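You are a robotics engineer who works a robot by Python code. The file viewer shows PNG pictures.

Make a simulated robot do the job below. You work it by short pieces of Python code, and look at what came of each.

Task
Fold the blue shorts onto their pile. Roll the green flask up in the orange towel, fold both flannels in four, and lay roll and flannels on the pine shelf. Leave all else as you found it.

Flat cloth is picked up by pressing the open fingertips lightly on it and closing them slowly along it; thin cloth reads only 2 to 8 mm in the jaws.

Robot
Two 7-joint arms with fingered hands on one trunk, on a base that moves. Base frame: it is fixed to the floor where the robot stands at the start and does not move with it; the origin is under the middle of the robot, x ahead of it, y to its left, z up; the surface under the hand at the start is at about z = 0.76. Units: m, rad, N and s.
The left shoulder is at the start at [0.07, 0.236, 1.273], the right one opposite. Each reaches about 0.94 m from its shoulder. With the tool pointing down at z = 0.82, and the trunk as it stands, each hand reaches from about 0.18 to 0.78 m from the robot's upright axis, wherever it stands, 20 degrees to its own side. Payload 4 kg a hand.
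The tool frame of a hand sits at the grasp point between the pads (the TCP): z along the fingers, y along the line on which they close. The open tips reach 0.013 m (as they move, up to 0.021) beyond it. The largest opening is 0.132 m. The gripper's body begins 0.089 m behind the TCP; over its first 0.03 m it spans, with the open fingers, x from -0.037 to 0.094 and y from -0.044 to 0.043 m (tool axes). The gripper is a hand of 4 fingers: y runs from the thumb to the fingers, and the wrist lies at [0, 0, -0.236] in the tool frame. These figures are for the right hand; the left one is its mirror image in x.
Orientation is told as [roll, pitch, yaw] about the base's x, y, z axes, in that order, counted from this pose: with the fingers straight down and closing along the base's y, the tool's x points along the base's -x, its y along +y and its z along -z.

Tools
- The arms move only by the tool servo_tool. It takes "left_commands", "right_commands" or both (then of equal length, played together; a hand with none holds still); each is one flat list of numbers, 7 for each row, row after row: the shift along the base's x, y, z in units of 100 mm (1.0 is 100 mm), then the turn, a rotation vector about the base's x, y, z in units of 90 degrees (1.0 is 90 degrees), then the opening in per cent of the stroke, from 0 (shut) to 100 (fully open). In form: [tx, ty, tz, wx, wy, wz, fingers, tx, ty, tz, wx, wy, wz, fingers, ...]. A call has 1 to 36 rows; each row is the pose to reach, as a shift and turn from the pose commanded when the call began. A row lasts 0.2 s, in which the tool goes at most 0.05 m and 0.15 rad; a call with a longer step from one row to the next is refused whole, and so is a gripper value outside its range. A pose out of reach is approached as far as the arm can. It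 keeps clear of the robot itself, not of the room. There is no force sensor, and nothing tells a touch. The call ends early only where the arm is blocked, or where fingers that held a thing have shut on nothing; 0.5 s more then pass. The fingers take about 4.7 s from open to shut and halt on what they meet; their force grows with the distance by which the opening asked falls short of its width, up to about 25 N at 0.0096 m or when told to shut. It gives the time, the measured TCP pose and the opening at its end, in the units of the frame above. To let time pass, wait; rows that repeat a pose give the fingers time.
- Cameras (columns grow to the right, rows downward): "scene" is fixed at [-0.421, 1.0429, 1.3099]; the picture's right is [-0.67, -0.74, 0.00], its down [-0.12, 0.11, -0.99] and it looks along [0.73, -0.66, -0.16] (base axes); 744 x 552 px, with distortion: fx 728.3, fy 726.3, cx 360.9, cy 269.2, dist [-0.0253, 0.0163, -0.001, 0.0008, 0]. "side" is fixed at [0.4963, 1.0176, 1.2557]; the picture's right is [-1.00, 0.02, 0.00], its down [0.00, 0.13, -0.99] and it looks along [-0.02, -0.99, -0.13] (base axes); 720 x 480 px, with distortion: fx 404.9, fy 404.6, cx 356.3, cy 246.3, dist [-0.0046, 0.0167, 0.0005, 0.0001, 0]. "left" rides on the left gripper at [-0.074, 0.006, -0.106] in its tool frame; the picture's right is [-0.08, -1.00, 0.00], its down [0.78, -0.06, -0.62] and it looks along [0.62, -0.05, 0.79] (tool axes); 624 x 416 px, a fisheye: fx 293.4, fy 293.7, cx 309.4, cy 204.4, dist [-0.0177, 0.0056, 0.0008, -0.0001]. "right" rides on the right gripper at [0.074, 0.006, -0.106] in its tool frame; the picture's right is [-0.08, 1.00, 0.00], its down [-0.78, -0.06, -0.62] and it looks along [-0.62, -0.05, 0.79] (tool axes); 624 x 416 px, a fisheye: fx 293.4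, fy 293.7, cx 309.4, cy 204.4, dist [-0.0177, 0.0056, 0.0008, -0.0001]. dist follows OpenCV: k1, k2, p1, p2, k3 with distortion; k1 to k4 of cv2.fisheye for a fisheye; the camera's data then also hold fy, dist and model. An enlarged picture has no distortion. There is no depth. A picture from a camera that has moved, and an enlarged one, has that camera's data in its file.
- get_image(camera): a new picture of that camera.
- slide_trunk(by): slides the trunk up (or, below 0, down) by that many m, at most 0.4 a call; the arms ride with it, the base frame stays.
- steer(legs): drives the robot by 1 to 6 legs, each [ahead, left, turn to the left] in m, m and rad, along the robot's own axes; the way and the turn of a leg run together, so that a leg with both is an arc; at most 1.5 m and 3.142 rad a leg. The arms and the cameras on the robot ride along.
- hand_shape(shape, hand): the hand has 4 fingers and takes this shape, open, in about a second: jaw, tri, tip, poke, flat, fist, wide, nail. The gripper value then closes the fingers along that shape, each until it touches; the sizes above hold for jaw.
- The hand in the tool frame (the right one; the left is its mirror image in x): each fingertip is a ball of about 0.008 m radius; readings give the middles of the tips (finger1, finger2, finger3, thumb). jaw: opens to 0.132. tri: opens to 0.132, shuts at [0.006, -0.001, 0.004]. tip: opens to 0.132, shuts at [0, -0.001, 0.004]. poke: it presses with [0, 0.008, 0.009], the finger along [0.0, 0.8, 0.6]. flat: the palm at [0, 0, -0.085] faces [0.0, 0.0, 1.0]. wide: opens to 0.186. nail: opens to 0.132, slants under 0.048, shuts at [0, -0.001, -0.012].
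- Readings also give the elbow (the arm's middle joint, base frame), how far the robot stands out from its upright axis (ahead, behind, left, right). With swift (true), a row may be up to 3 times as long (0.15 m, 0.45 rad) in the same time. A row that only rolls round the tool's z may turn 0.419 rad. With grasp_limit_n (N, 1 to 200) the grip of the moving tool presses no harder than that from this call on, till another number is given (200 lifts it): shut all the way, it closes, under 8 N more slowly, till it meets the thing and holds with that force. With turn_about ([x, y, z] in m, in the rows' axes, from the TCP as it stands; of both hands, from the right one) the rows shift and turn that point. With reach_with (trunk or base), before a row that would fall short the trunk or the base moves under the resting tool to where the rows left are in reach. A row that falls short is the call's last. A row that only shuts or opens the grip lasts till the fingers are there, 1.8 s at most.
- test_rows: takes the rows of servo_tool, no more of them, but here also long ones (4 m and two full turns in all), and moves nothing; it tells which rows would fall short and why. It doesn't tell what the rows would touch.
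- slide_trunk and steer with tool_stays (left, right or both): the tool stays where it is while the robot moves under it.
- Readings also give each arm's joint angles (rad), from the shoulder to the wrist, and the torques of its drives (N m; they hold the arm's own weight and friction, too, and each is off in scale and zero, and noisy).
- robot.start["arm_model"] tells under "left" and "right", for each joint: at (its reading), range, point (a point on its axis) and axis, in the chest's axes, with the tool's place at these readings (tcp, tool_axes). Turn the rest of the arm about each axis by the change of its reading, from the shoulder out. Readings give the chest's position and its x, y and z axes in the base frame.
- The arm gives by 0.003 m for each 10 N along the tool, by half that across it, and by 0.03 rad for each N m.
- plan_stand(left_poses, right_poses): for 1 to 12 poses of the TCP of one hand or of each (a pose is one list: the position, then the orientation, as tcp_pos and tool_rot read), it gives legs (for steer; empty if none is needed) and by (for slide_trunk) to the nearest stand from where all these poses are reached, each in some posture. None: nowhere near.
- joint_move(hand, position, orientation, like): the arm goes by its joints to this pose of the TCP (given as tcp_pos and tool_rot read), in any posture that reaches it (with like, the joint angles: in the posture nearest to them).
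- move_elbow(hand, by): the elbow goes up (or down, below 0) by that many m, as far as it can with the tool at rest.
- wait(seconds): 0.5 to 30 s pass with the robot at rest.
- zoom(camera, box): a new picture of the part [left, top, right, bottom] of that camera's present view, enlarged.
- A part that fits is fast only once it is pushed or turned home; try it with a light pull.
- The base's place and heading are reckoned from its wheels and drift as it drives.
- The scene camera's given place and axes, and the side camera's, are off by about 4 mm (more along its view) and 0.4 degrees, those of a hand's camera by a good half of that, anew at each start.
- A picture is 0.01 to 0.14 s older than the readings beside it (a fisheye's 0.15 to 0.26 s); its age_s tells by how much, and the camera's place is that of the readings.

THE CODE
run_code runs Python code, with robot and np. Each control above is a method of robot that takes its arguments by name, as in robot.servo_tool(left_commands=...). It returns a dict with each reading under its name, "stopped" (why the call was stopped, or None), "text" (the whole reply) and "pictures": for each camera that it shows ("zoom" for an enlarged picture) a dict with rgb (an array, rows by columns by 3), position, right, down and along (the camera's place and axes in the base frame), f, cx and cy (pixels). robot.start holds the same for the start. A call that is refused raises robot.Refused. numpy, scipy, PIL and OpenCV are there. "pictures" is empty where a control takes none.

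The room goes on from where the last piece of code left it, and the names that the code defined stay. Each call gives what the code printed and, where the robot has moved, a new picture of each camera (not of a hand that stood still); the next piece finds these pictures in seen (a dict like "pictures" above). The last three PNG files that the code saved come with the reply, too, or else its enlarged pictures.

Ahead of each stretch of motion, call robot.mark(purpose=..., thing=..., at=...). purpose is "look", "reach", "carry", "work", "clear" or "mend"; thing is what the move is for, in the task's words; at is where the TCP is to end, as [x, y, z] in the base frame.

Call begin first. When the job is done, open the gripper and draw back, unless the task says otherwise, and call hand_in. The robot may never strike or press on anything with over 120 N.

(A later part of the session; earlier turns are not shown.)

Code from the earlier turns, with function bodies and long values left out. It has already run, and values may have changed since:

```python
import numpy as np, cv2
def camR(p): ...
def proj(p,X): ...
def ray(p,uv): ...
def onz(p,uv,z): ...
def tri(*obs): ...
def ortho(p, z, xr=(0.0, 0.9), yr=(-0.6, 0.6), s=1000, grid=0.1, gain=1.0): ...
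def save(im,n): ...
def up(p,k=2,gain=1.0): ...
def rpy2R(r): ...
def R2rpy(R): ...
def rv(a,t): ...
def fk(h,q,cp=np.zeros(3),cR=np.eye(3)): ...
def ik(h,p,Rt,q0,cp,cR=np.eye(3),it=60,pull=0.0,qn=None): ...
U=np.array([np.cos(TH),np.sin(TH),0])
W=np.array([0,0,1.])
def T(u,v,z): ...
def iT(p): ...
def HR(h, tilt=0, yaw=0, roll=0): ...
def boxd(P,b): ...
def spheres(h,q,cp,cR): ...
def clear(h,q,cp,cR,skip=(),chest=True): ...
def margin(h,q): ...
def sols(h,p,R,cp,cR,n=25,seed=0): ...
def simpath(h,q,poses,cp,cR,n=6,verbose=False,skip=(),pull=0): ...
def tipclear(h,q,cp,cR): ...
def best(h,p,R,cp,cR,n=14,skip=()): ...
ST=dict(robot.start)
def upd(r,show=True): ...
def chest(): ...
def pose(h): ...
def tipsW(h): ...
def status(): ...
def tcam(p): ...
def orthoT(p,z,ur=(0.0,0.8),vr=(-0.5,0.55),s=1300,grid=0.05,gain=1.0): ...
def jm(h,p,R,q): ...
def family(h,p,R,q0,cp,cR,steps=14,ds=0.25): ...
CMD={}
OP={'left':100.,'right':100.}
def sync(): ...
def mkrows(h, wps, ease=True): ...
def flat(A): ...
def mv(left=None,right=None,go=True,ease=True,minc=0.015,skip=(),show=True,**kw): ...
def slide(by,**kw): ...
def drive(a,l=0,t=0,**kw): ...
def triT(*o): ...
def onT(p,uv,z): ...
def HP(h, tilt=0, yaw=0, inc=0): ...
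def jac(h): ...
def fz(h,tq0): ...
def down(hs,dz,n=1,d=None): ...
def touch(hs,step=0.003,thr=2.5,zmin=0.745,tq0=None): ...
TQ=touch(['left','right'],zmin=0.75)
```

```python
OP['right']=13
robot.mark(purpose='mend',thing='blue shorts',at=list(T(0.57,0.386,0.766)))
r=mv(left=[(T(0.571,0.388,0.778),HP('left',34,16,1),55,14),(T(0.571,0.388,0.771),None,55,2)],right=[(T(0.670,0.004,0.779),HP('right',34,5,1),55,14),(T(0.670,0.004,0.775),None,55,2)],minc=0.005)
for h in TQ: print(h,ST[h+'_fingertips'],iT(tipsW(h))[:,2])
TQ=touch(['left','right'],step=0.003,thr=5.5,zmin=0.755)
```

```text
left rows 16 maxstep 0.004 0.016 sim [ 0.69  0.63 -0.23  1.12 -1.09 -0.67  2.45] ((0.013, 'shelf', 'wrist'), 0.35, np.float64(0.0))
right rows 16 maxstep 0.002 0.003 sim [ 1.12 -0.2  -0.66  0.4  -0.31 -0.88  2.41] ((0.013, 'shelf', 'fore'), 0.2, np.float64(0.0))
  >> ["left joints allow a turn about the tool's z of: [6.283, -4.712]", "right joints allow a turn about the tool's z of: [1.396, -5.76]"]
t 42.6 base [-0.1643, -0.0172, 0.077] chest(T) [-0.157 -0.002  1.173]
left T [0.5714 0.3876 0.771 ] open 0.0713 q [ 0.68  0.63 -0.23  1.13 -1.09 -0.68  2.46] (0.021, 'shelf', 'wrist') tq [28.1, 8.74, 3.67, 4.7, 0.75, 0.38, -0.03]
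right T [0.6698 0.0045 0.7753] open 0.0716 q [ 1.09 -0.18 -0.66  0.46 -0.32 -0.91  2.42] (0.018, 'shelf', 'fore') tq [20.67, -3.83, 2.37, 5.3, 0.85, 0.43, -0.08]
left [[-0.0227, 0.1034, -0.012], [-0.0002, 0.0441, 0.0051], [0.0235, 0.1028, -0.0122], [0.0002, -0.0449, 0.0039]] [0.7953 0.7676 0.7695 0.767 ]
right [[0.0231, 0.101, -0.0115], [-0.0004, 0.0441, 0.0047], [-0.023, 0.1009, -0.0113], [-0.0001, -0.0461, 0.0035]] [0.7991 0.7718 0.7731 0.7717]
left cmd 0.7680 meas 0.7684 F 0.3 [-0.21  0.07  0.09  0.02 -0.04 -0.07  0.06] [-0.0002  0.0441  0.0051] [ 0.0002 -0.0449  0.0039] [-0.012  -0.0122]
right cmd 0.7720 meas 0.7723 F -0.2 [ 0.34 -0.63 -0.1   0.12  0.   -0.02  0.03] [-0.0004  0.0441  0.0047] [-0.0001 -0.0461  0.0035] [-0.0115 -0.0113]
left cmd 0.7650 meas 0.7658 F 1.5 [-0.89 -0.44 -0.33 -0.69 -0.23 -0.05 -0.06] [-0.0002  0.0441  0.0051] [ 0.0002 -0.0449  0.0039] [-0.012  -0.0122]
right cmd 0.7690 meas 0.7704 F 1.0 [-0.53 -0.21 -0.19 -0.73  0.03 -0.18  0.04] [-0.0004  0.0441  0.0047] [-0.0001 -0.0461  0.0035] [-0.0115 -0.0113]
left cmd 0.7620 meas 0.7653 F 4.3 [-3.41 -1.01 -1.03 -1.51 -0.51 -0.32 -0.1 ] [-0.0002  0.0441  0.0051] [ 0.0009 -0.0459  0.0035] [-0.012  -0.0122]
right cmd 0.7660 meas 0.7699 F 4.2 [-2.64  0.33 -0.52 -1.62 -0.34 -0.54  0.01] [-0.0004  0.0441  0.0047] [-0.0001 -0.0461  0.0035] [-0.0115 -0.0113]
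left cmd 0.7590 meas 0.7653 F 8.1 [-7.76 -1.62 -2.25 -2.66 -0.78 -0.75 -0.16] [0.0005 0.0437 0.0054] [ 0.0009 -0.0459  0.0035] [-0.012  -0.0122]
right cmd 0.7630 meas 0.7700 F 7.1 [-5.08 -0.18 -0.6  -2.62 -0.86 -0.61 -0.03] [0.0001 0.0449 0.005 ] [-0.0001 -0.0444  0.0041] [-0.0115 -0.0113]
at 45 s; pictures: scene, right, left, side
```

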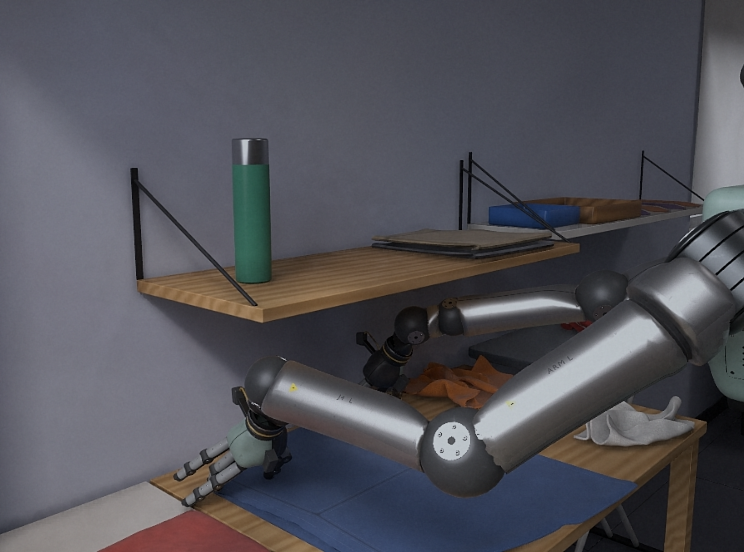

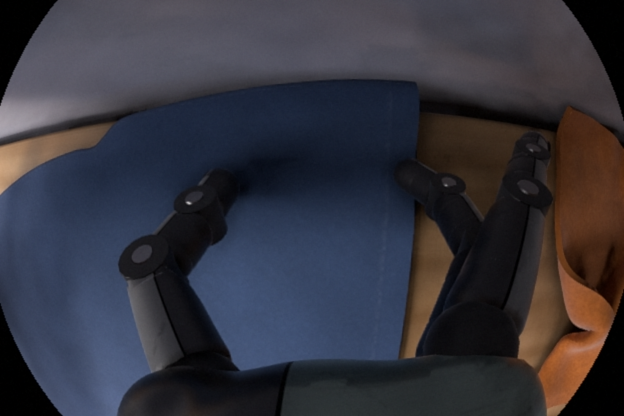

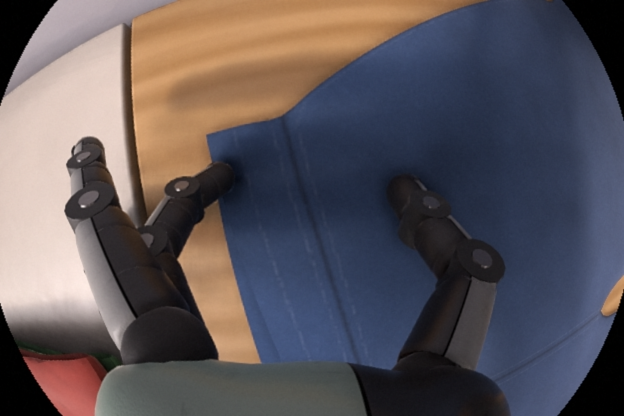

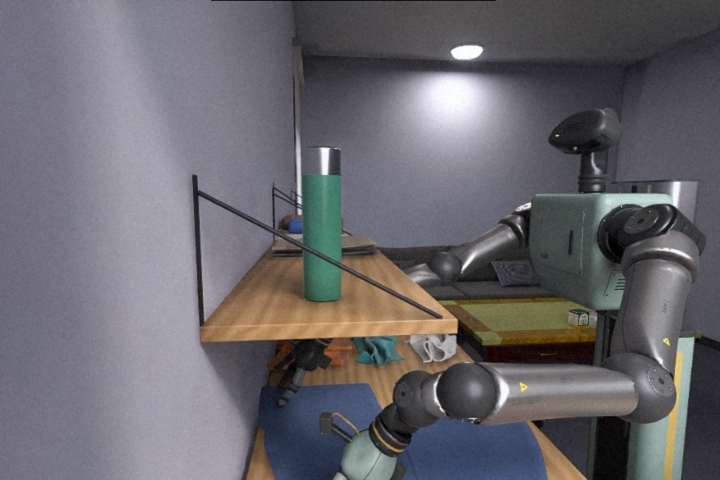

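```python
robot.mark(purpose='work',thing='blue shorts',at=list(CMD['left'][0]))
r=mv(left=[(None,None,25,12)],right=[(None,None,25,12)],ease=False,minc=0.0)
for h in TQ: print(h,fz(h,TQ[h]),ST[h+'_fingertips'],iT(tipsW(h))[:,2])
```

```text
left rows 12 maxstep 0.000 0.000 sim [ 0.69  0.62 -0.24  1.08 -1.05 -0.66  2.41] ((0.033, 'shelf', 'wrist'), 0.42, np.float64(0.0))
right rows 12 maxstep 0.000 0.000 sim [ 1.17 -0.29 -0.55  0.18 -0.16 -0.78  2.21] ((0.013, 'shelf', 'fore'), 0.12, np.float64(0.0))
  >> ["left joints allow a turn about the tool's z of: [6.283, -4.712]", "right joints allow a turn about the tool's z of: [1.396, -5.585]"]
t 52.1 base [-0.1643, -0.0172, 0.077] chest(T) [-0.16  -0.003  1.173]
left T [0.5709 0.3866 0.7652] open 0.0227 q [ 0.68  0.62 -0.23  1.12 -1.07 -0.66  2.43] (0.027, 'shelf', 'wrist') tq [20.69, 9.58, 2.13, 1.76, 0.15, -0.66, 0.01]
right T [0.6693 0.0066 0.7699] open 0.0297 q [ 1.1  -0.2  -0.66  0.4  -0.3  -0.86  2.4 ] (0.019, 'shelf', 'fore') tq [15.98, -0.66, 1.35, 1.95, 0.61, -1.19, -0.11]
left 7.876107875050867 [[-0.0228, 0.0894, -0.0023], [0.0, 0.0129, 0.0018], [0.0226, 0.0931, -0.0042], [0.001, -0.0201, 0.0024]] [0.7814 0.7639 0.7573 0.7623]
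right 8.510863191150994 [[0.0226, 0.0902, -0.0031], [0.0002, 0.0154, 0.0033], [-0.0232, 0.0957, -0.0061], [0.0005, -0.0273, 0.0027]] [0.7858 0.7674 0.7623 0.7678]
at 52 s; pictures: scene, right, left, side
```

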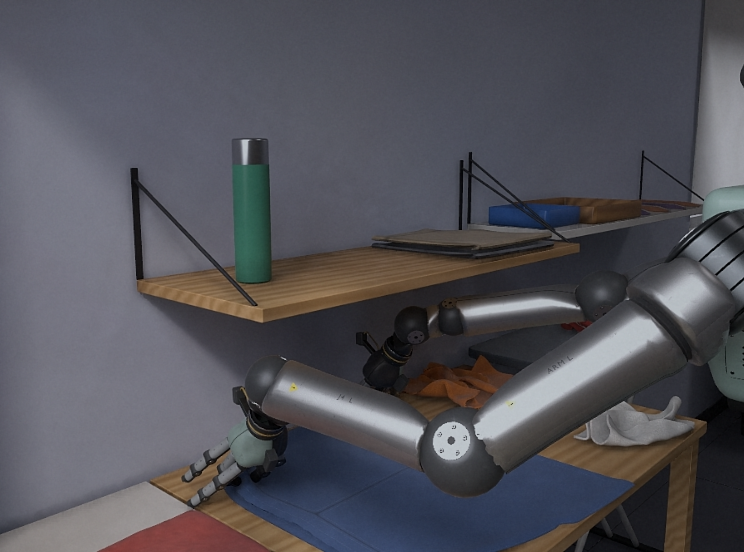

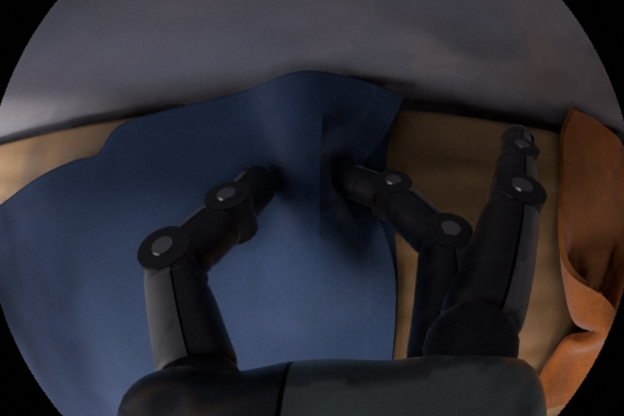

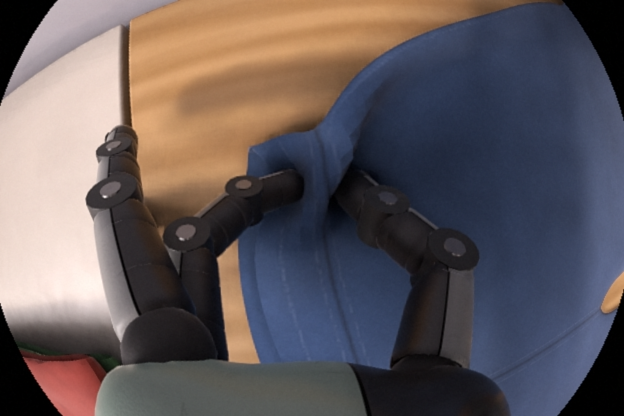

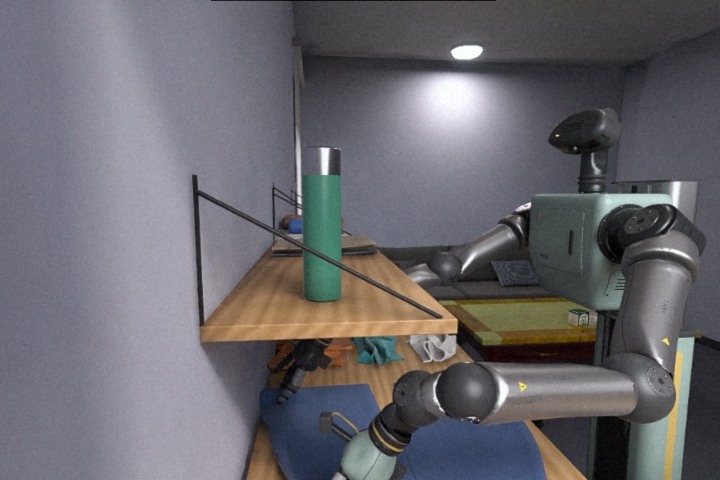

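```python
r=mv(left=[(CMD['left'][0]+0.005*W,None,0,7),(None,None,0,1)],right=[(CMD['right'][0]+0.005*W,None,0,7),(None,None,0,1)],ease=False,minc=0.0)
for h in TQ: print(h,fz(h,TQ[h]),ST[h+'_fingertips'],iT(tipsW(h))[:,2])
t=mv(left=[(T(0.555,0.388,0.795),HP('left',46,18,1),0,4),(T(0.52,0.388,0.825),HP('left',58,20,0),0,4)],right=[(T(0.648,0.006,0.803),HP('right',46,8,1),0,4),(T(0.595,0.006,0.845),HP('right',58,12,0),0,4)],go=False)
```

```text
left rows 8 maxstep 0.001 0.000 sim [ 0.69  0.62 -0.24  1.09 -1.07 -0.66  2.42] ((0.028, 'shelf', 'wrist'), 0.4, np.float64(0.0))
right rows 8 maxstep 0.001 0.000 sim [ 1.17 -0.26 -0.63  0.22 -0.26 -0.8   2.34] ((0.009, 'shelf', 'fore'), 0.13, np.float64(0.0))
  >> ["left joints allow a turn about the tool's z of: [6.283, -4.712]", "right joints allow a turn about the tool's z of: [1.396, -5.585]"]
t 56.0 base [-0.1643, -0.0172, 0.077] chest(T) [-0.158 -0.003  1.173]
left T [0.5706 0.387  0.7664] open 0.0084 q [ 0.68  0.63 -0.23  1.13 -1.08 -0.68  2.44] (0.025, 'shelf', 'wrist') tq [24.3, 9.88, 3.04, 3.39, 0.57, -0.1, 0.18]
right T [0.6693 0.0044 0.7711] open 0.0092 q [ 1.1  -0.19 -0.66  0.42 -0.3  -0.89  2.4 ] (0.019, 'shelf', 'fore') tq [19.19, -2.94, 2.1, 3.98, 0.94, 0.13, 0.05]
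left 3.3456779129497094 [[-0.0238, 0.0778, 0.0041], [0.0001, 0.0054, 0.0019], [0.0229, 0.0887, -0.0014], [0.0004, -0.0117, 0.002]] [0.7782 0.7649 0.7567 0.7643]
right 1.889963479294983 [[0.0233, 0.0847, 0.0013], [0.0002, 0.0042, 0.0016], [-0.0233, 0.0896, -0.0029], [-0.0003, -0.0138, 0.002]] [0.7848 0.77   0.7622 0.769 ]
left rows 8 maxstep 0.015 0.071 sim [ 0.2   0.74  0.07  1.58 -0.85 -0.32  2.38] ((0.029, 'shelf', 'wrist'), 0.4, np.float64(0.0))
right rows 8 maxstep 0.022 0.074 sim [ 0.78  0.25 -0.98  1.46 -0.08 -0.97  2.53] ((0.026, 'shelf', 'fore'), 0.23, np.float64(0.0))
TEST ['every row is in reach']
at 56 s; pictures: scene, right, left, side
```

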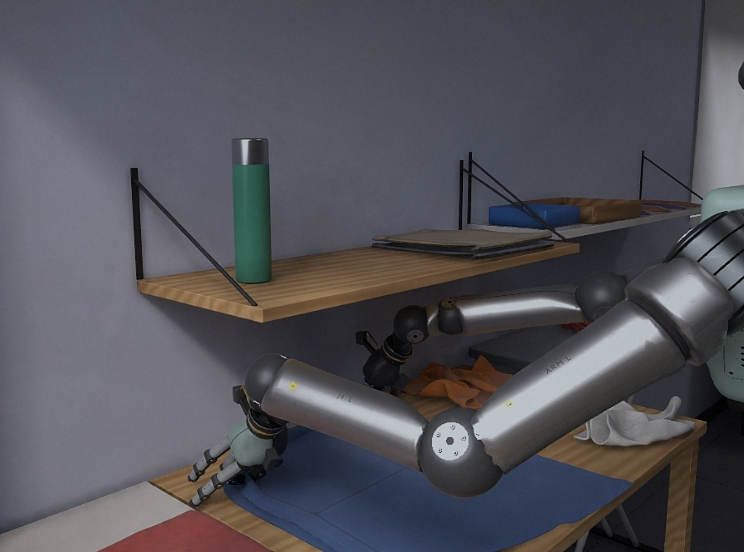

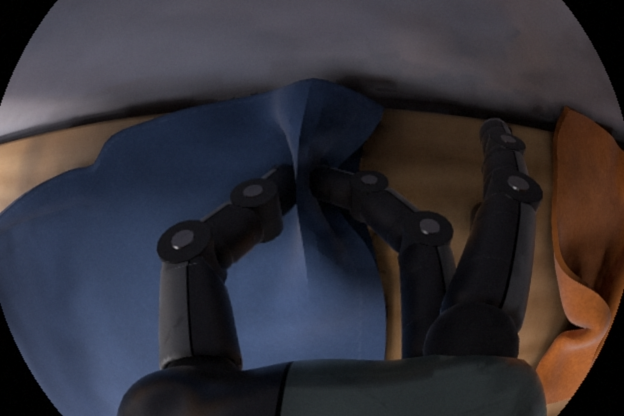

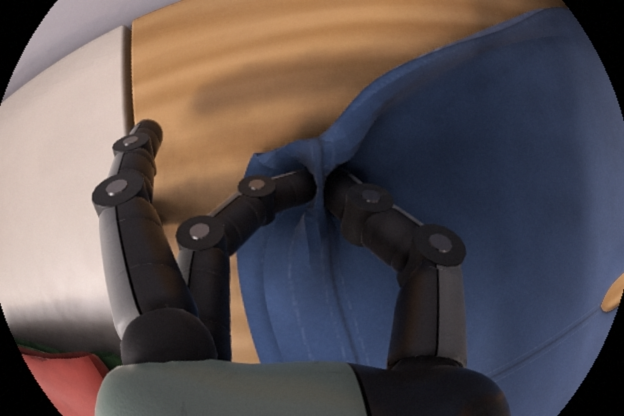

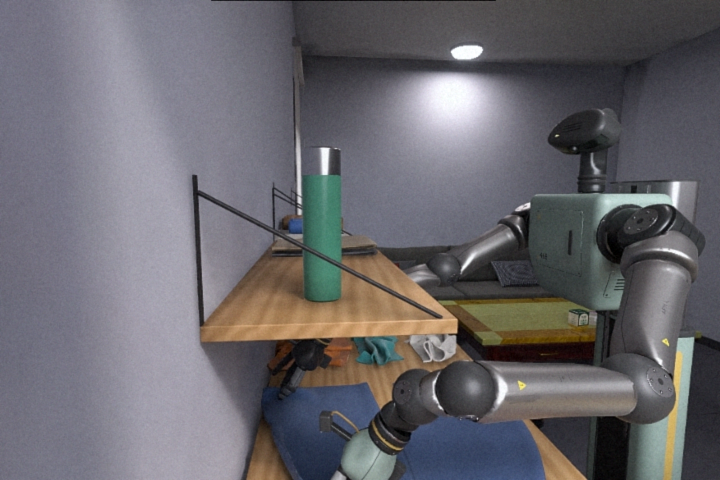

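```python
robot.mark(purpose='work',thing='blue shorts',at=list(T(0.24,0.387,0.78)))
r=mv(left=[(T(0.562,0.386,0.795),HP('left',47,17,1),0,4),(T(0.545,0.385,0.835),HP('left',62,18,0),0,4),(T(0.505,0.384,0.875),HP('left',75,18,0),0,4)],
     right=[(T(0.658,0.006,0.805),HP('right',47,7,1),0,4),(T(0.63,0.007,0.855),HP('right',62,10,0),0,4),(T(0.57,0.008,0.905),HP('right',75,12,0),0,4)],minc=0.012)
```

```text
left rows 12 maxstep 0.019 0.074 sim [-0.    0.66  0.21  1.73 -0.61 -0.15  2.29] ((0.03, 'shelf', 'wrist'), 0.41, np.float64(0.0))
right rows 12 maxstep 0.026 0.075 sim [ 0.84  0.38 -1.29  1.63  0.46 -0.89  2.38] ((0.025, 'shelf', 'fore'), 0.22, np.float64(0.0))
  >> ["left joints allow a turn about the tool's z of: [5.76, -1.222]", "right joints allow a turn about the tool's z of: [1.396, -6.283]"]
t 59.9 base [-0.1643, -0.0172, 0.077] chest(T) [-0.158 -0.003  1.173]
left T [0.505  0.3838 0.8753] open 0.0062 q [-0.01  0.66  0.21  1.74 -0.61 -0.16  2.28] (0.064, 'shelf', 'cam') tq [16.77, 12.91, 4.63, 4.77, 1.25, 0.83, -0.01]
right T [0.5692 0.0084 0.9058] open 0.0084 q [ 0.85  0.38 -1.3   1.65  0.47 -0.9   2.38] (0.034, 'shelf', 'cam') tq [16.25, -1.5, 7.61, 3.54, 1.34, 0.98, -0.05]
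at 60 s; pictures: scene, right, left, side
```

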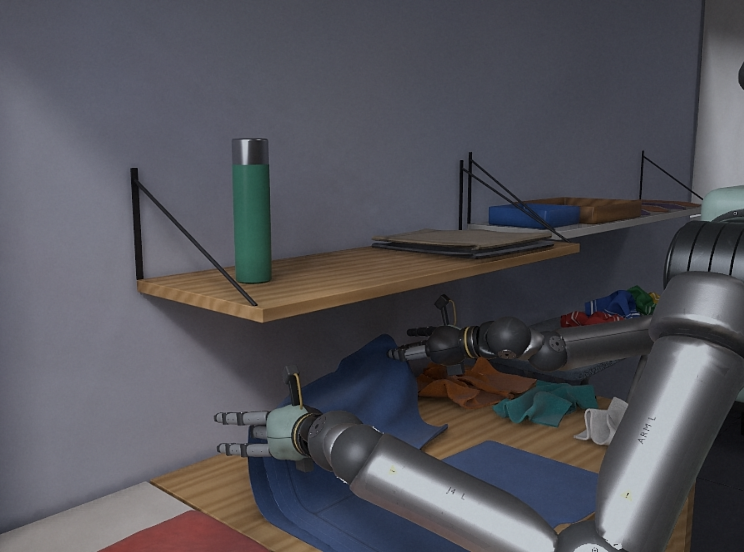

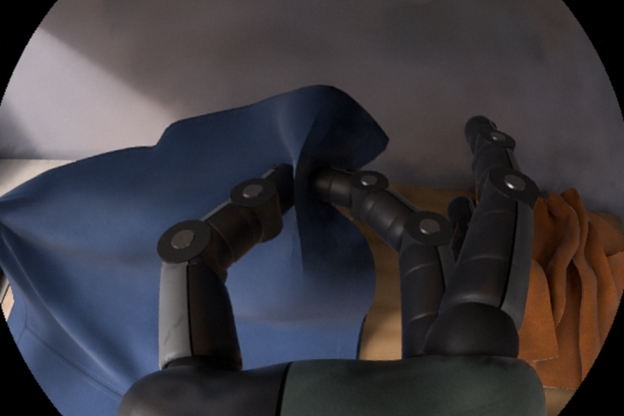

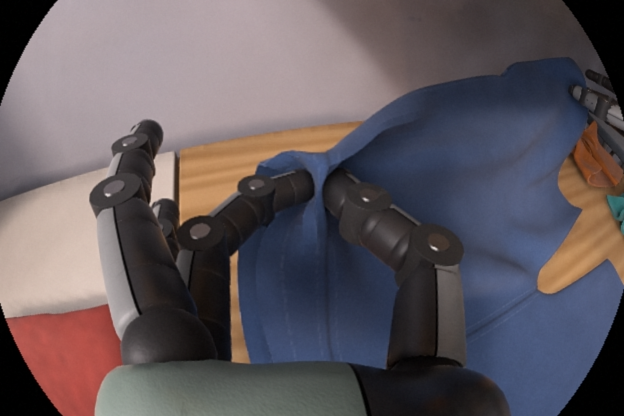

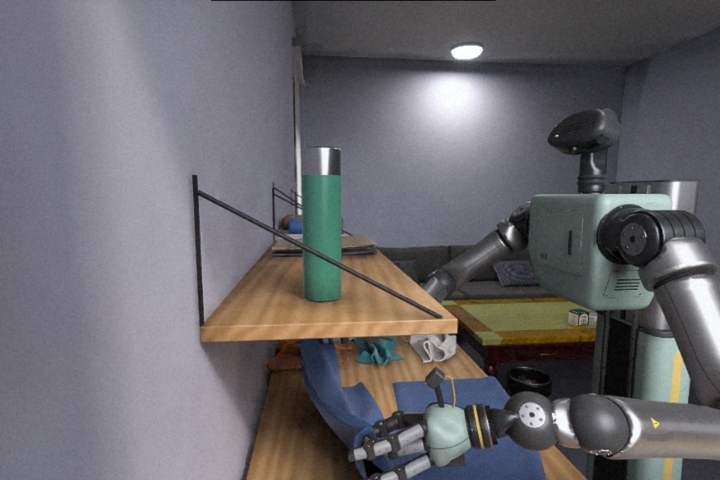

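```python
cp,cR=chest()
wl=[(T(0.50,0.384,0.872),HP('left',76,18,0),0,6)]; wr=[(T(0.47,0.006,0.915),HP('right',76,16,0),0,6)]
ql=simpath('left',np.array(ST['left_joint angles']),[w[:2] for w in wl],cp,cR,verbose=True)[0][-1]
qr=simpath('right',np.array(ST['right_joint angles']),[w[:2] for w in wr],cp,cR,verbose=True)[0][-1]
cp2=cp-0.2*U
print(simpath('left',ql,[(T(0.257,0.386,0.80),HP('left',68,18,0))],cp2,cR,verbose=True)[1:])
print(simpath('right',qr,[(T(0.2,0.006,0.86),HP('right',72,16,0)),(T(0.16,0.006,0.80),HP('right',68,16,0)),(T(0.10,0.0,0.82),HP('right',65,20,0))],cp2,cR,verbose=True)[1:])
r=mv(left=wl,right=wr,minc=0.012)
if r and not r['stopped']: r=drive(-0.19)
```

```text
[0.5   0.384 0.872] [-0.03  0.65  0.22  1.74 -0.6  -0.13  2.27] (0.071, 'shelf', 'cam') 0.0 [-0.07  0.45  0.9 ]
    [0.47  0.006 0.915] [ 0.81  0.5  -1.47  1.96  0.79 -0.96  2.16] (0.029, 'shelf', 'cam') 0.0 [ 0.14 -0.38  0.95]
    [0.257 0.386 0.8  ] [-0.15  0.65  0.22  1.75 -0.61 -0.16  2.24] (0.043, 'table', 'palm') 0.0 [-0.3   0.45  0.9 ]
((0.043, 'table', 'palm'), 0.74, np.float64(0.0))
    [0.2   0.006 0.86 ] [ 0.71  0.48 -1.63  2.03  1.12 -0.95  1.91] (0.096, 'table', 'palm') 0.0 [-0.08 -0.37  0.93]
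    [0.16  0.006 0.8  ] [ 0.62  0.46 -1.7   2.    1.2  -0.9   1.88] (0.056, 'table', 'palm') 0.0 [-0.11 -0.37  0.91]
    [ 0.1  -0.    0.82] [ 0.56  0.5  -1.75  2.21  1.37 -0.91  1.62] (0.069, 'chest', 'wrist') 0.0 [-0.13 -0.38  0.9 ]
((0.056, 'table', 'palm'), 0.09, np.float64(0.0))
left rows 6 maxstep 0.001 0.004 sim [-0.03  0.65  0.22  1.74 -0.6  -0.13  2.27] ((0.067, 'shelf', 'cam'), 0.72, np.float64(0.0))
right rows 6 maxstep 0.024 0.017 sim [ 0.81  0.5  -1.47  1.96  0.78 -0.96  2.16] ((0.029, 'shelf', 'cam'), 0.55, np.float64(0.0))
  >> ["left joints allow a turn about the tool's z of: [5.76, -1.222]", "right joints allow a turn about the tool's z of: [1.571, -6.283]"]
t 61.7 base [-0.1643, -0.0172, 0.077] chest(T) [-0.159 -0.003  1.173]
left T [0.5001 0.3833 0.8723] open 0.0062 q [-0.03  0.65  0.22  1.75 -0.6  -0.14  2.27] (0.069, 'shelf', 'cam') tq [15.94, 13.42, 4.46, 4.87, 1.22, 0.85, -0.02]
right T [0.4698 0.0051 0.9158] open 0.0084 q [ 0.82  0.51 -1.48  1.97  0.79 -0.97  2.15] (0.028, 'shelf', 'cam') tq [13.14, -0.65, 6.83, 3.7, 1.07, 1.05, -0.07]
t 63.9 base [-0.351, -0.0331, 0.08] chest(T) [-0.347 -0.003  1.173]
left T [0.3104 0.3862 0.8722] open 0.0062 q [-0.03  0.65  0.22  1.75 -0.6  -0.14  2.27] (0.088, 'counter', 'upper') tq [16.15, 12.92, 4.39, 4.67, 1.2, 0.88, -0.05]
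right T [0.2816 0.0081 0.9151] open 0.0084 q [ 0.81  0.5  -1.48  1.97  0.79 -0.97  2.15] (0.144, 'chest', 'fore') tq [13.35, -0.51, 7.29, 3.54, 1.01, 1.25, -0.04]
at 64 s; pictures: scene, right, left, side
```

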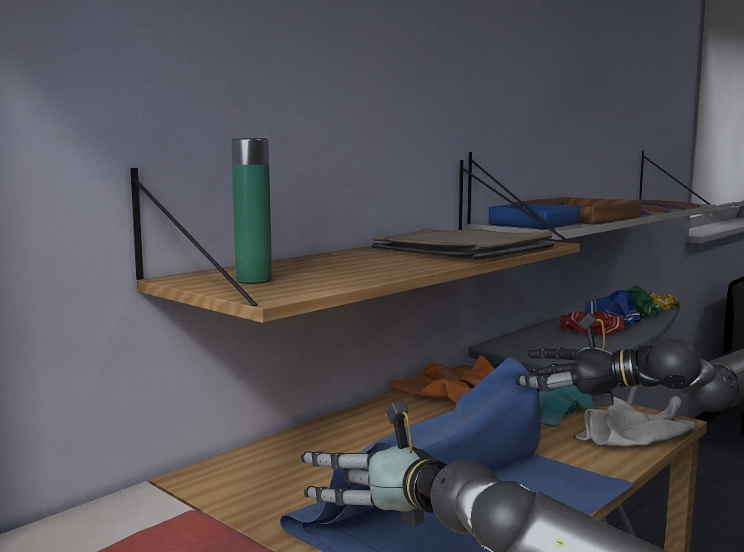

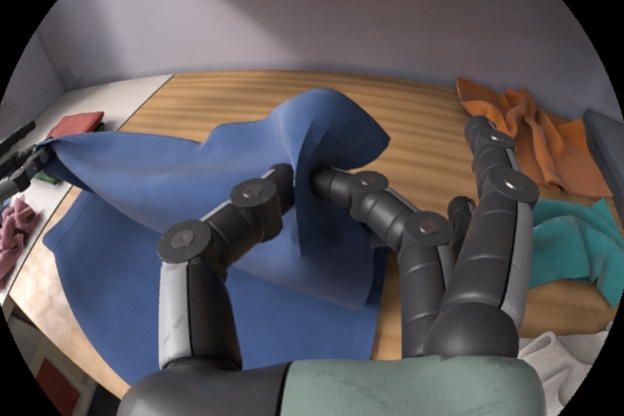

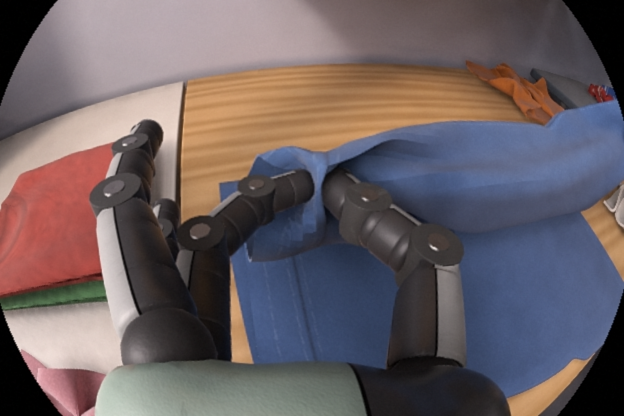

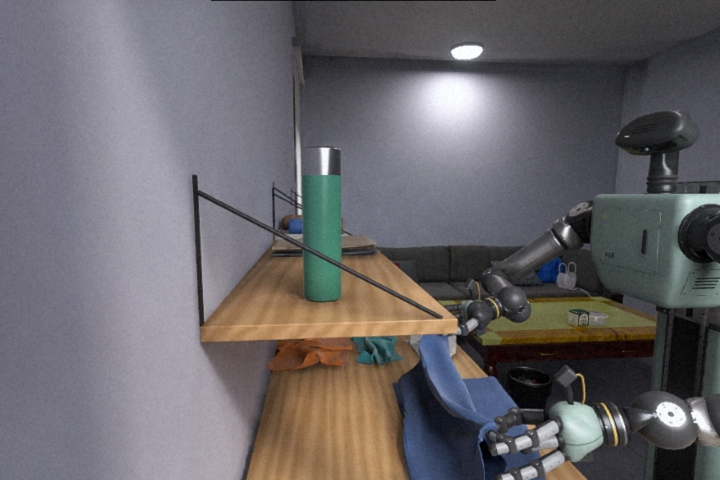

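```python
P5=dict(seen)
print('near waist corner',onT(P5['right'],[(43,240)],0.757),'near hem',onT(P5['scene'],[(632,484)],0.771))
print('left cam: waist edge',onT(P5['left'],[(219,183),(235,290),(248,350)],0.753),'notch',onT(P5['left'],[(590,361)],0.753))
print('right cam hem edge',onT(P5['right'],[(387,255),(371,355)],0.758))
r=mv(left=[(T(0.275,0.386,0.845),HP('left',80,16,0),0,4),(T(0.252,0.386,0.818),HP('left',82,14,0),0,4)],
     right=[(T(0.205,0.012,0.87),HP('right',80,14,0),0,4),(T(0.16,0.014,0.822),HP('right',82,12,0),0,4)])
```

```text
near waist corner [0.2329 0.4441 0.757 ] near hem [ 0.1018 -0.0403  0.771 ]
left cam: waist edge [[0.4338 0.434  0.753 ]
 [0.3199 0.4344 0.753 ]
 [0.271  0.4343 0.753 ]] notch [0.1145 0.1197 0.753 ]
right cam hem edge [[ 0.3419 -0.0419  0.758 ]
 [ 0.243  -0.0435  0.758 ]]
left rows 8 maxstep 0.015 0.025 sim [-0.26  0.5   0.28  1.78 -0.43  0.03  2.09] ((0.035, 'table', 'palm'), 0.73, np.float64(0.0))
right rows 8 maxstep 0.029 0.026 sim [ 0.54  0.35 -1.76  1.89  1.47 -0.6   1.73] ((0.057, 'table', 'palm'), 0.0, np.float64(0.0))
  >> ["left joints allow a turn about the tool's z of: [5.585, -1.396]", "right joints allow a turn about the tool's z of: [1.745, -4.712]"]
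t 66.0 base [-0.351, -0.0331, 0.08] chest(T) [-0.348 -0.003  1.173]
left T [0.2522 0.3859 0.818 ] open 0.0062 q [-0.26  0.5   0.28  1.78 -0.44  0.02  2.09] (0.037, 'table', 'palm') tq [10.73, 11.2, 3.83, 5.59, 0.99, 0.88, 0.02]
right T [0.1594 0.0142 0.8228] open 0.0084 q [ 0.31  0.36 -1.48  1.93  1.24 -0.47  1.66] (0.06, 'table', 'palm') tq [7.55, -1.68, 3.36, 5.51, 0.45, 1.32, -0.02]
at 66 s; pictures: scene, right, left, side
```

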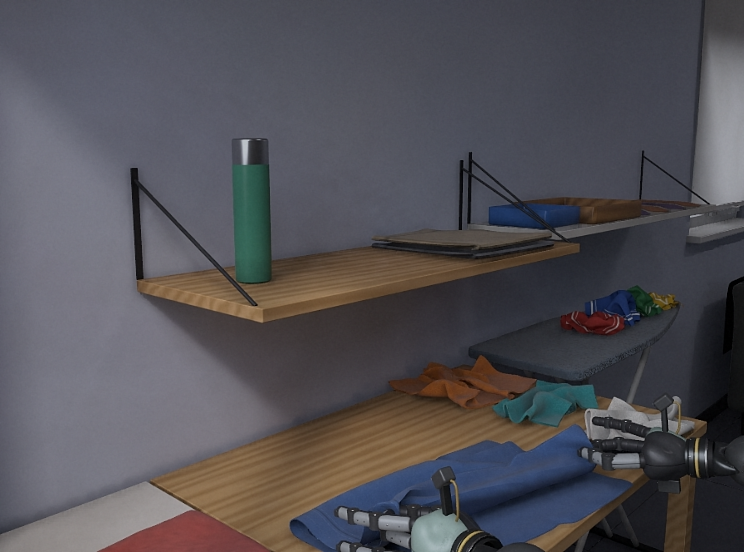

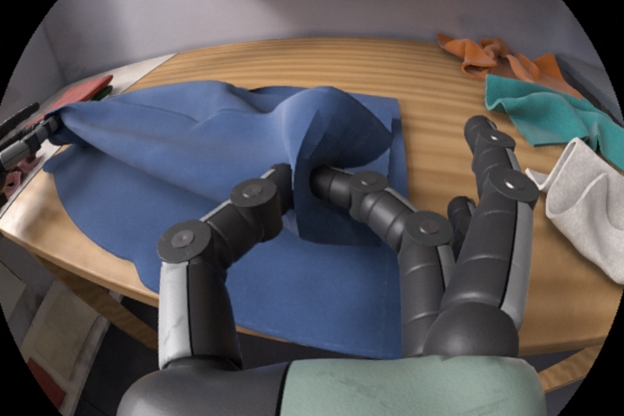

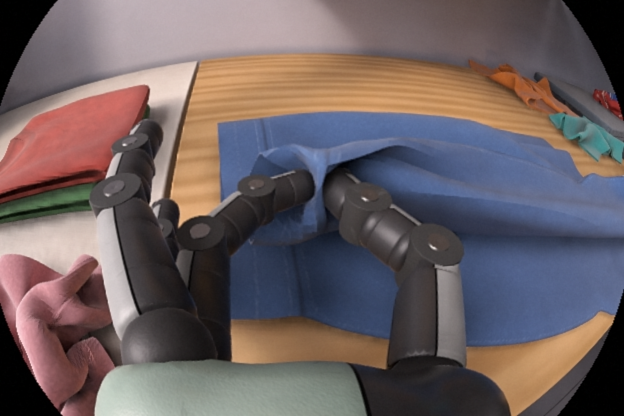

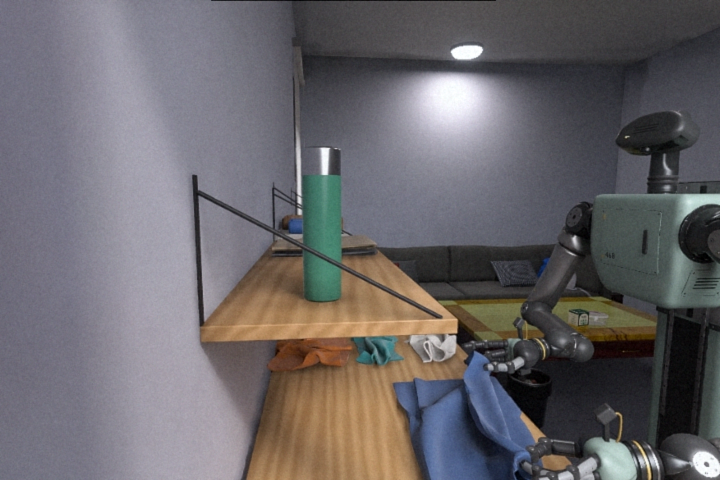

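```python
P6=dict(seen)
save(np.vstack([up(P6['left'],2,1.2),up(P6['right'],2,1.2)]),'a')
z1=robot.zoom(camera='scene',box=[280,400,640,552])['pictures']['zoom']; z2=robot.zoom(camera='side',box=[370,335,570,480])['pictures']['zoom']
save(np.vstack([up(z1,1,1.6)[:,:720],up(z2,1,1.3)]),'b')
print('fold at waist',onT(P6['left'],[(218,123),(270,117)],0.765),'lower waist corner',onT(P6['left'],[(232,320),(298,318)],0.753))
print('inner hem',onT(P6['right'],[(399,99),(401,119)],0.76))
```

```text
fold at waist [[0.4062 0.4335 0.765 ]
 [0.4082 0.3835 0.765 ]] lower waist corner [[0.2232 0.4313 0.753 ]
 [0.2186 0.3954 0.753 ]]
inner hem [[ 0.3855 -0.0397  0.76  ]
 [ 0.3372 -0.0394  0.76  ]]
at 66 s; pictures: a.png, b.png
```

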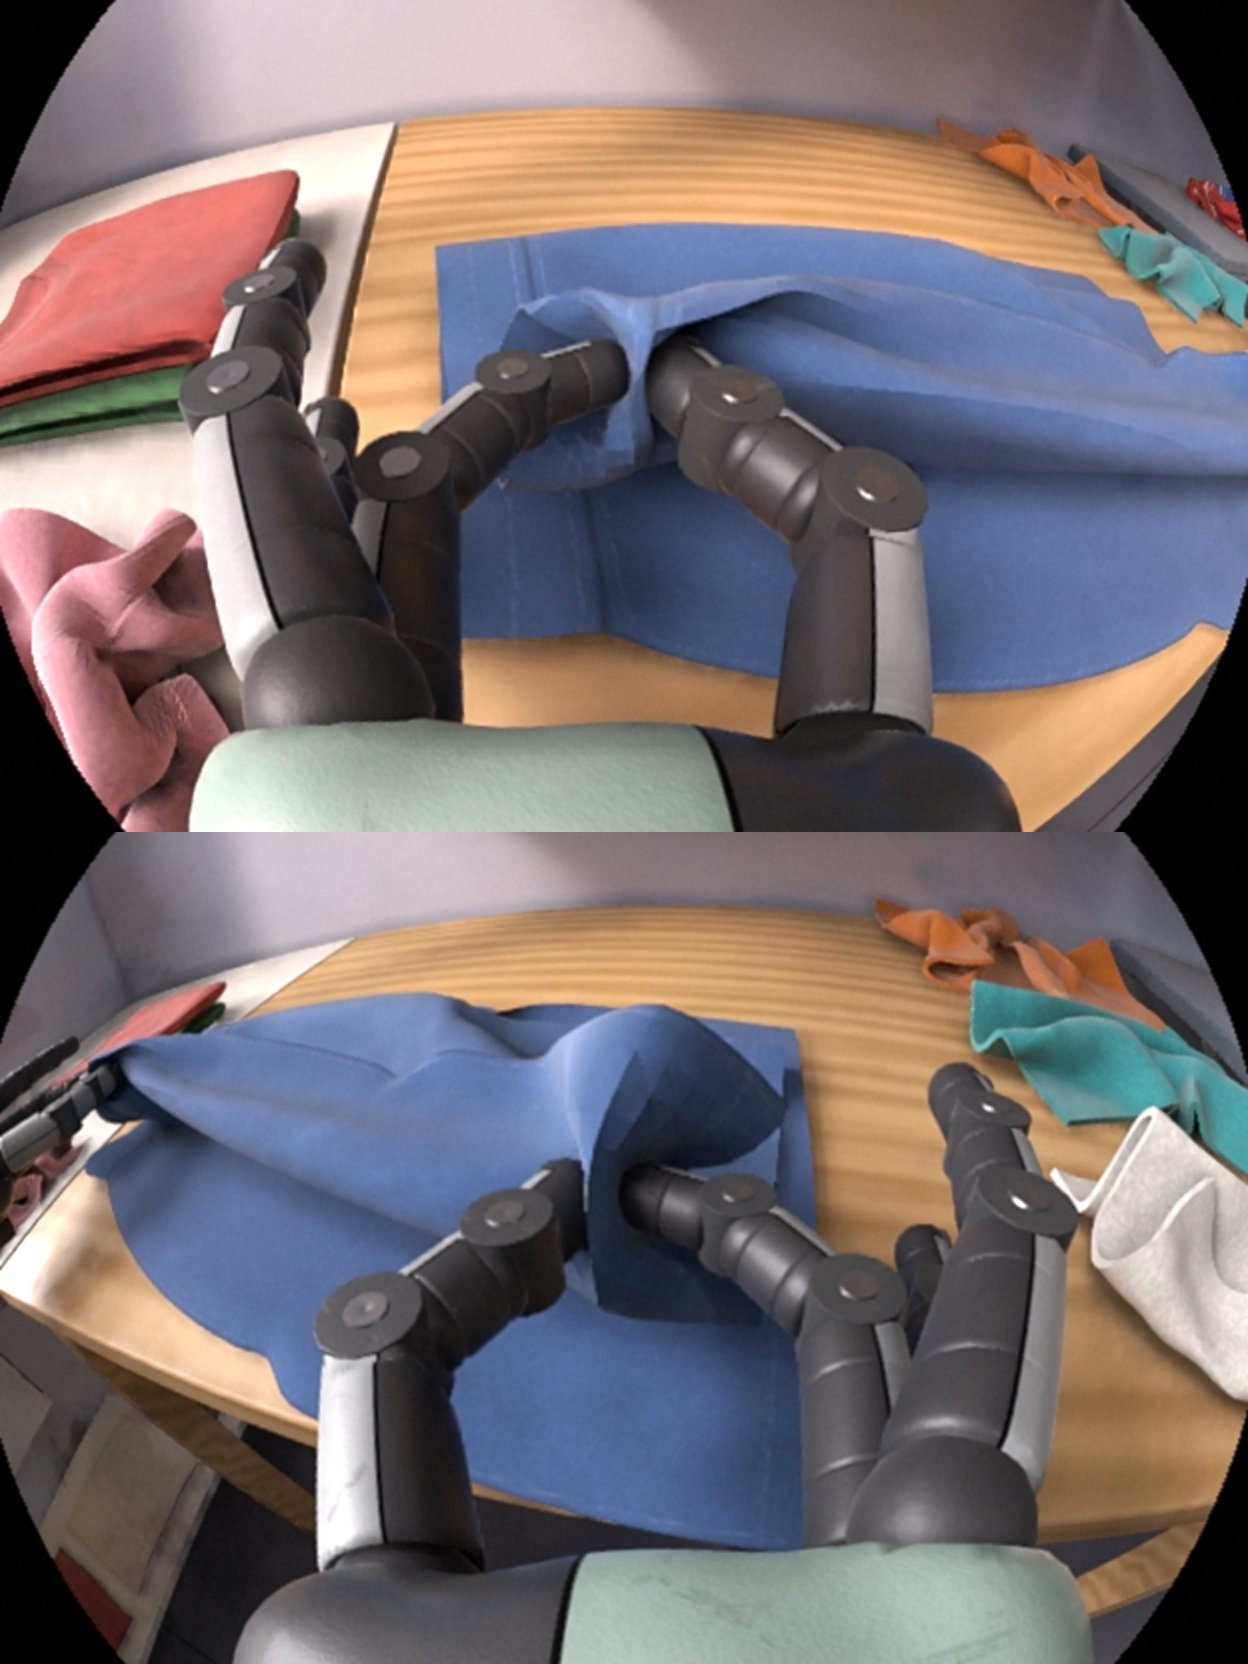

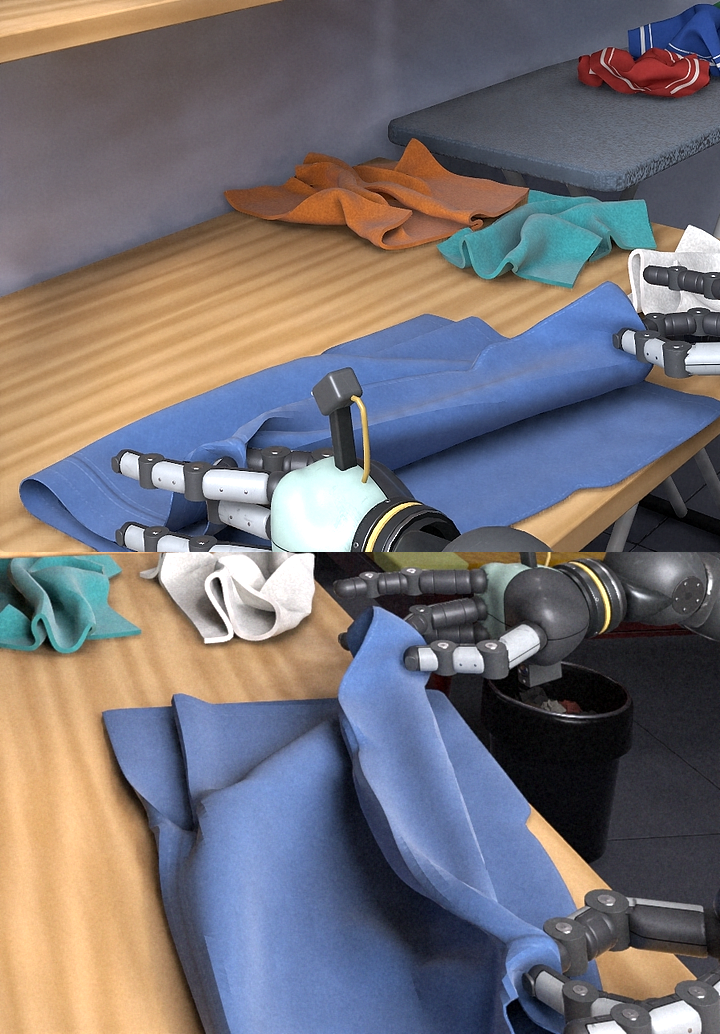

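```python
print('lower inner',triT((P6['right'],(399,99)),(z2,(103,159)),(z1,(424,314))))
print('upper inner',triT((P6['right'],(392,118)),(z2,(174,143)),(z1,(474,317))))
print('lower outer',triT((z2,(437,137)),(P6['scene'],(632,483))))
print('fold apex waist',triT((P6['left'],(218,123)),(z1,(21,483))))
print('crotch', triT((z2,(190,300)),(z1,(322,353))))
```

```text
lower inner (array([ 0.381 , -0.0377,  0.7635]), [0.002, 0.0047, 0.0055])
upper inner (array([ 0.3234, -0.0295,  0.7759]), [0.007, 0.0021, 0.0089])
lower outer (array([ 0.1015, -0.0372,  0.7694]), [0.0043, 0.0043])
fold apex waist (array([0.4037, 0.4322, 0.774 ]), [0.0065, 0.0065])
crotch (array([0.3601, 0.1595, 0.7802]), [0.0215, 0.0215])
at 66 s; pictures: none, as the robot has not moved
```

```python
robot.mark(purpose='mend',thing='blue shorts',at=list(T(0.21,0.01,0.82)))
r=mv(left=[(T(0.325,0.386,0.872),HP('left',82,15,0),0,5),(T(0.405,0.384,0.912),HP('left',82,16,0),0,6)],
     right=[(T(0.26,0.010,0.91),HP('right',82,12,0),0,5),(T(0.375,0.006,0.985),HP('right',82,12,0),0,6)])
z2=robot.zoom(camera='side',box=[340,300,580,480])
```

```text
left rows 11 maxstep 0.024 0.005 sim [ 0.29  0.58  0.08  1.48 -0.55 -0.11  2.17] ((0.04, 'table', 'palm'), 0.74, np.float64(0.0))
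right rows 11 maxstep 0.035 0.000 sim [ 0.72  0.32 -1.07  1.75  0.57 -0.85  2.05] ((0.059, 'table', 'palm'), 0.23, np.float64(0.0))
  >> ["left joints allow a turn about the tool's z of: [5.934, -5.061]", "right joints allow a turn about the tool's z of: [1.571, -6.283]"]
t 68.9 base [-0.351, -0.0331, 0.08] chest(T) [-0.347 -0.002  1.173]
left T [0.4046 0.3836 0.9125] open 0.0062 q [ 0.28  0.58  0.09  1.5  -0.55 -0.13  2.18] (0.085, 'shelf', 'cam') tq [23.08, 11.19, 3.8, 5.15, 1.2, 0.8, -0.09]
right T [0.3748 0.0062 0.9855] open 0.0057 q [ 0.68  0.29 -1.01  1.77  0.56 -0.85  2.  ] (0.099, 'shelf', 'cam') tq [14.94, -1.26, 6.37, 4.9, 1.01, 1.51, -0.06]
at 69 s; pictures: scene, right, left, side, 083_zoom.png
```

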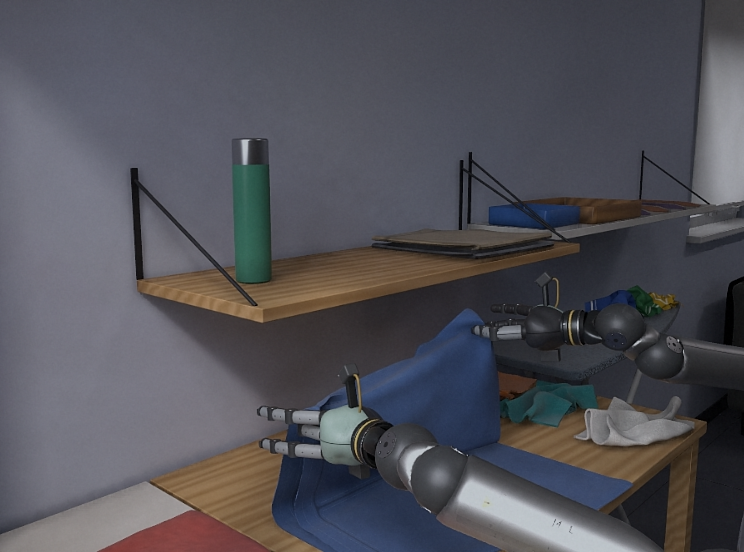

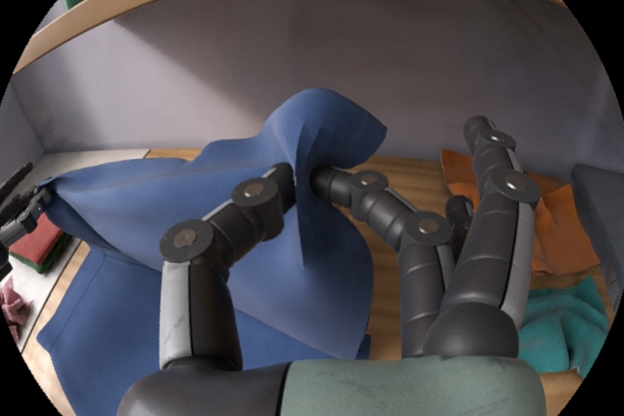

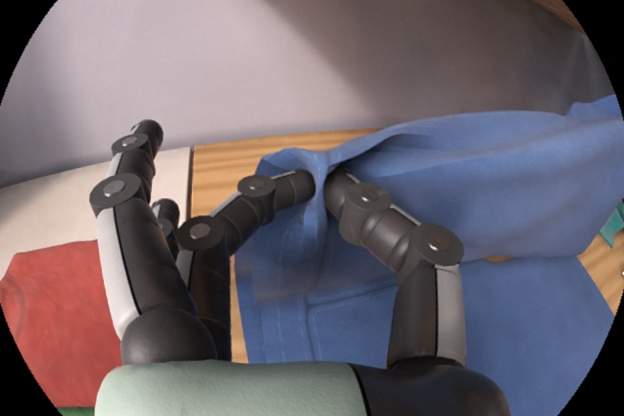

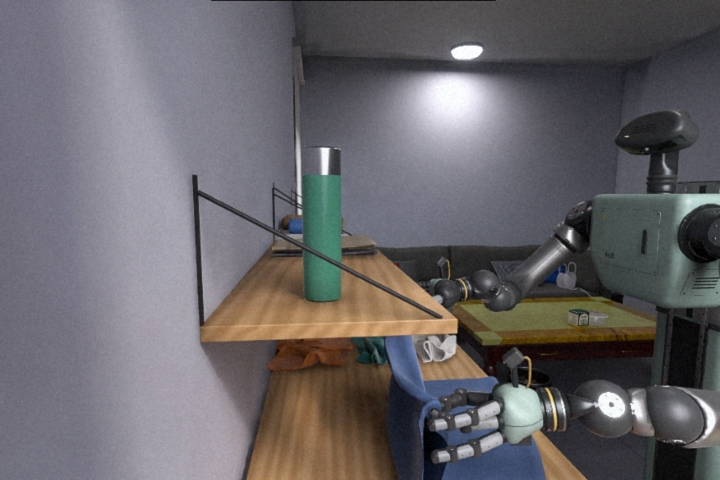

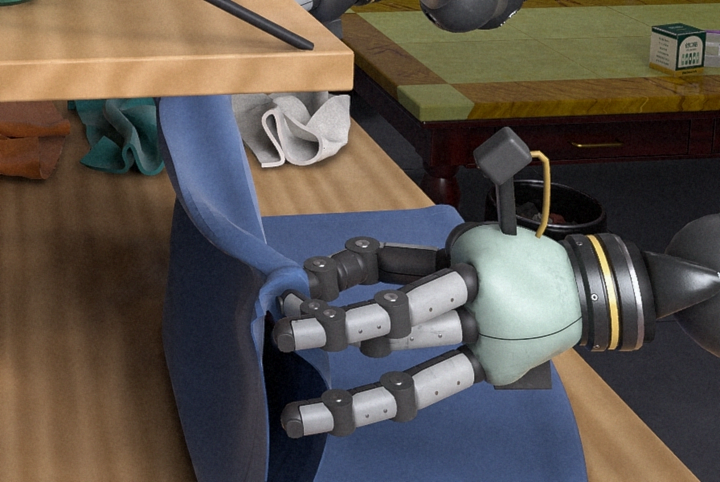

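```python
robot.mark(purpose='work',thing='blue shorts',at=list(T(0.21,0.008,0.82)))
r=mv(left=[(T(0.345,0.386,0.87),HP('left',83,15,0),0,5),(T(0.282,0.387,0.818),HP('left',83,14,0),0,6)],
     right=[(T(0.305,0.007,0.915),HP('right',83,12,0),0,5),(T(0.21,0.008,0.822),HP('right',83,12,0),0,6)])
z1=robot.zoom(camera='scene',box=[280,400,640,552])['pictures']['zoom']; z2=robot.zoom(camera='side',box=[370,335,570,480])['pictures']['zoom']
save(np.vstack([up(z1,1,1.6)[:,:720],up(z2,1,1.3)]),'b')
```

```text
left rows 11 maxstep 0.019 0.007 sim [-0.16  0.5   0.23  1.69 -0.42  0.04  2.07] ((0.033, 'table', 'palm'), 0.82, np.float64(0.0))
right rows 11 maxstep 0.029 0.005 sim [ 0.33  0.36 -1.35  1.84  1.08 -0.47  1.77] ((0.038, 'table', 'palm'), 0.39, np.float64(0.0))
  >> ["left joints allow a turn about the tool's z of: [5.76, -1.571]", "right joints allow a turn about the tool's z of: [1.571, -4.887]"]
t 71.9 base [-0.351, -0.0331, 0.08] chest(T) [-0.348 -0.003  1.173]
left T [0.282  0.3868 0.8182] open 0.0062 q [-0.16  0.5   0.24  1.69 -0.43  0.04  2.07] (0.035, 'table', 'palm') tq [13.11, 11.49, 3.82, 5.31, 1.0, 0.91, 0.03]
right T [0.2092 0.0079 0.8218] open 0.0054 q [ 0.32  0.36 -1.34  1.85  1.06 -0.47  1.77] (0.039, 'table', 'palm') tq [8.83, -2.43, 4.48, 5.23, 0.64, 1.27, -0.1]
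at 72 s; pictures: scene, right, left, side, b.png
```

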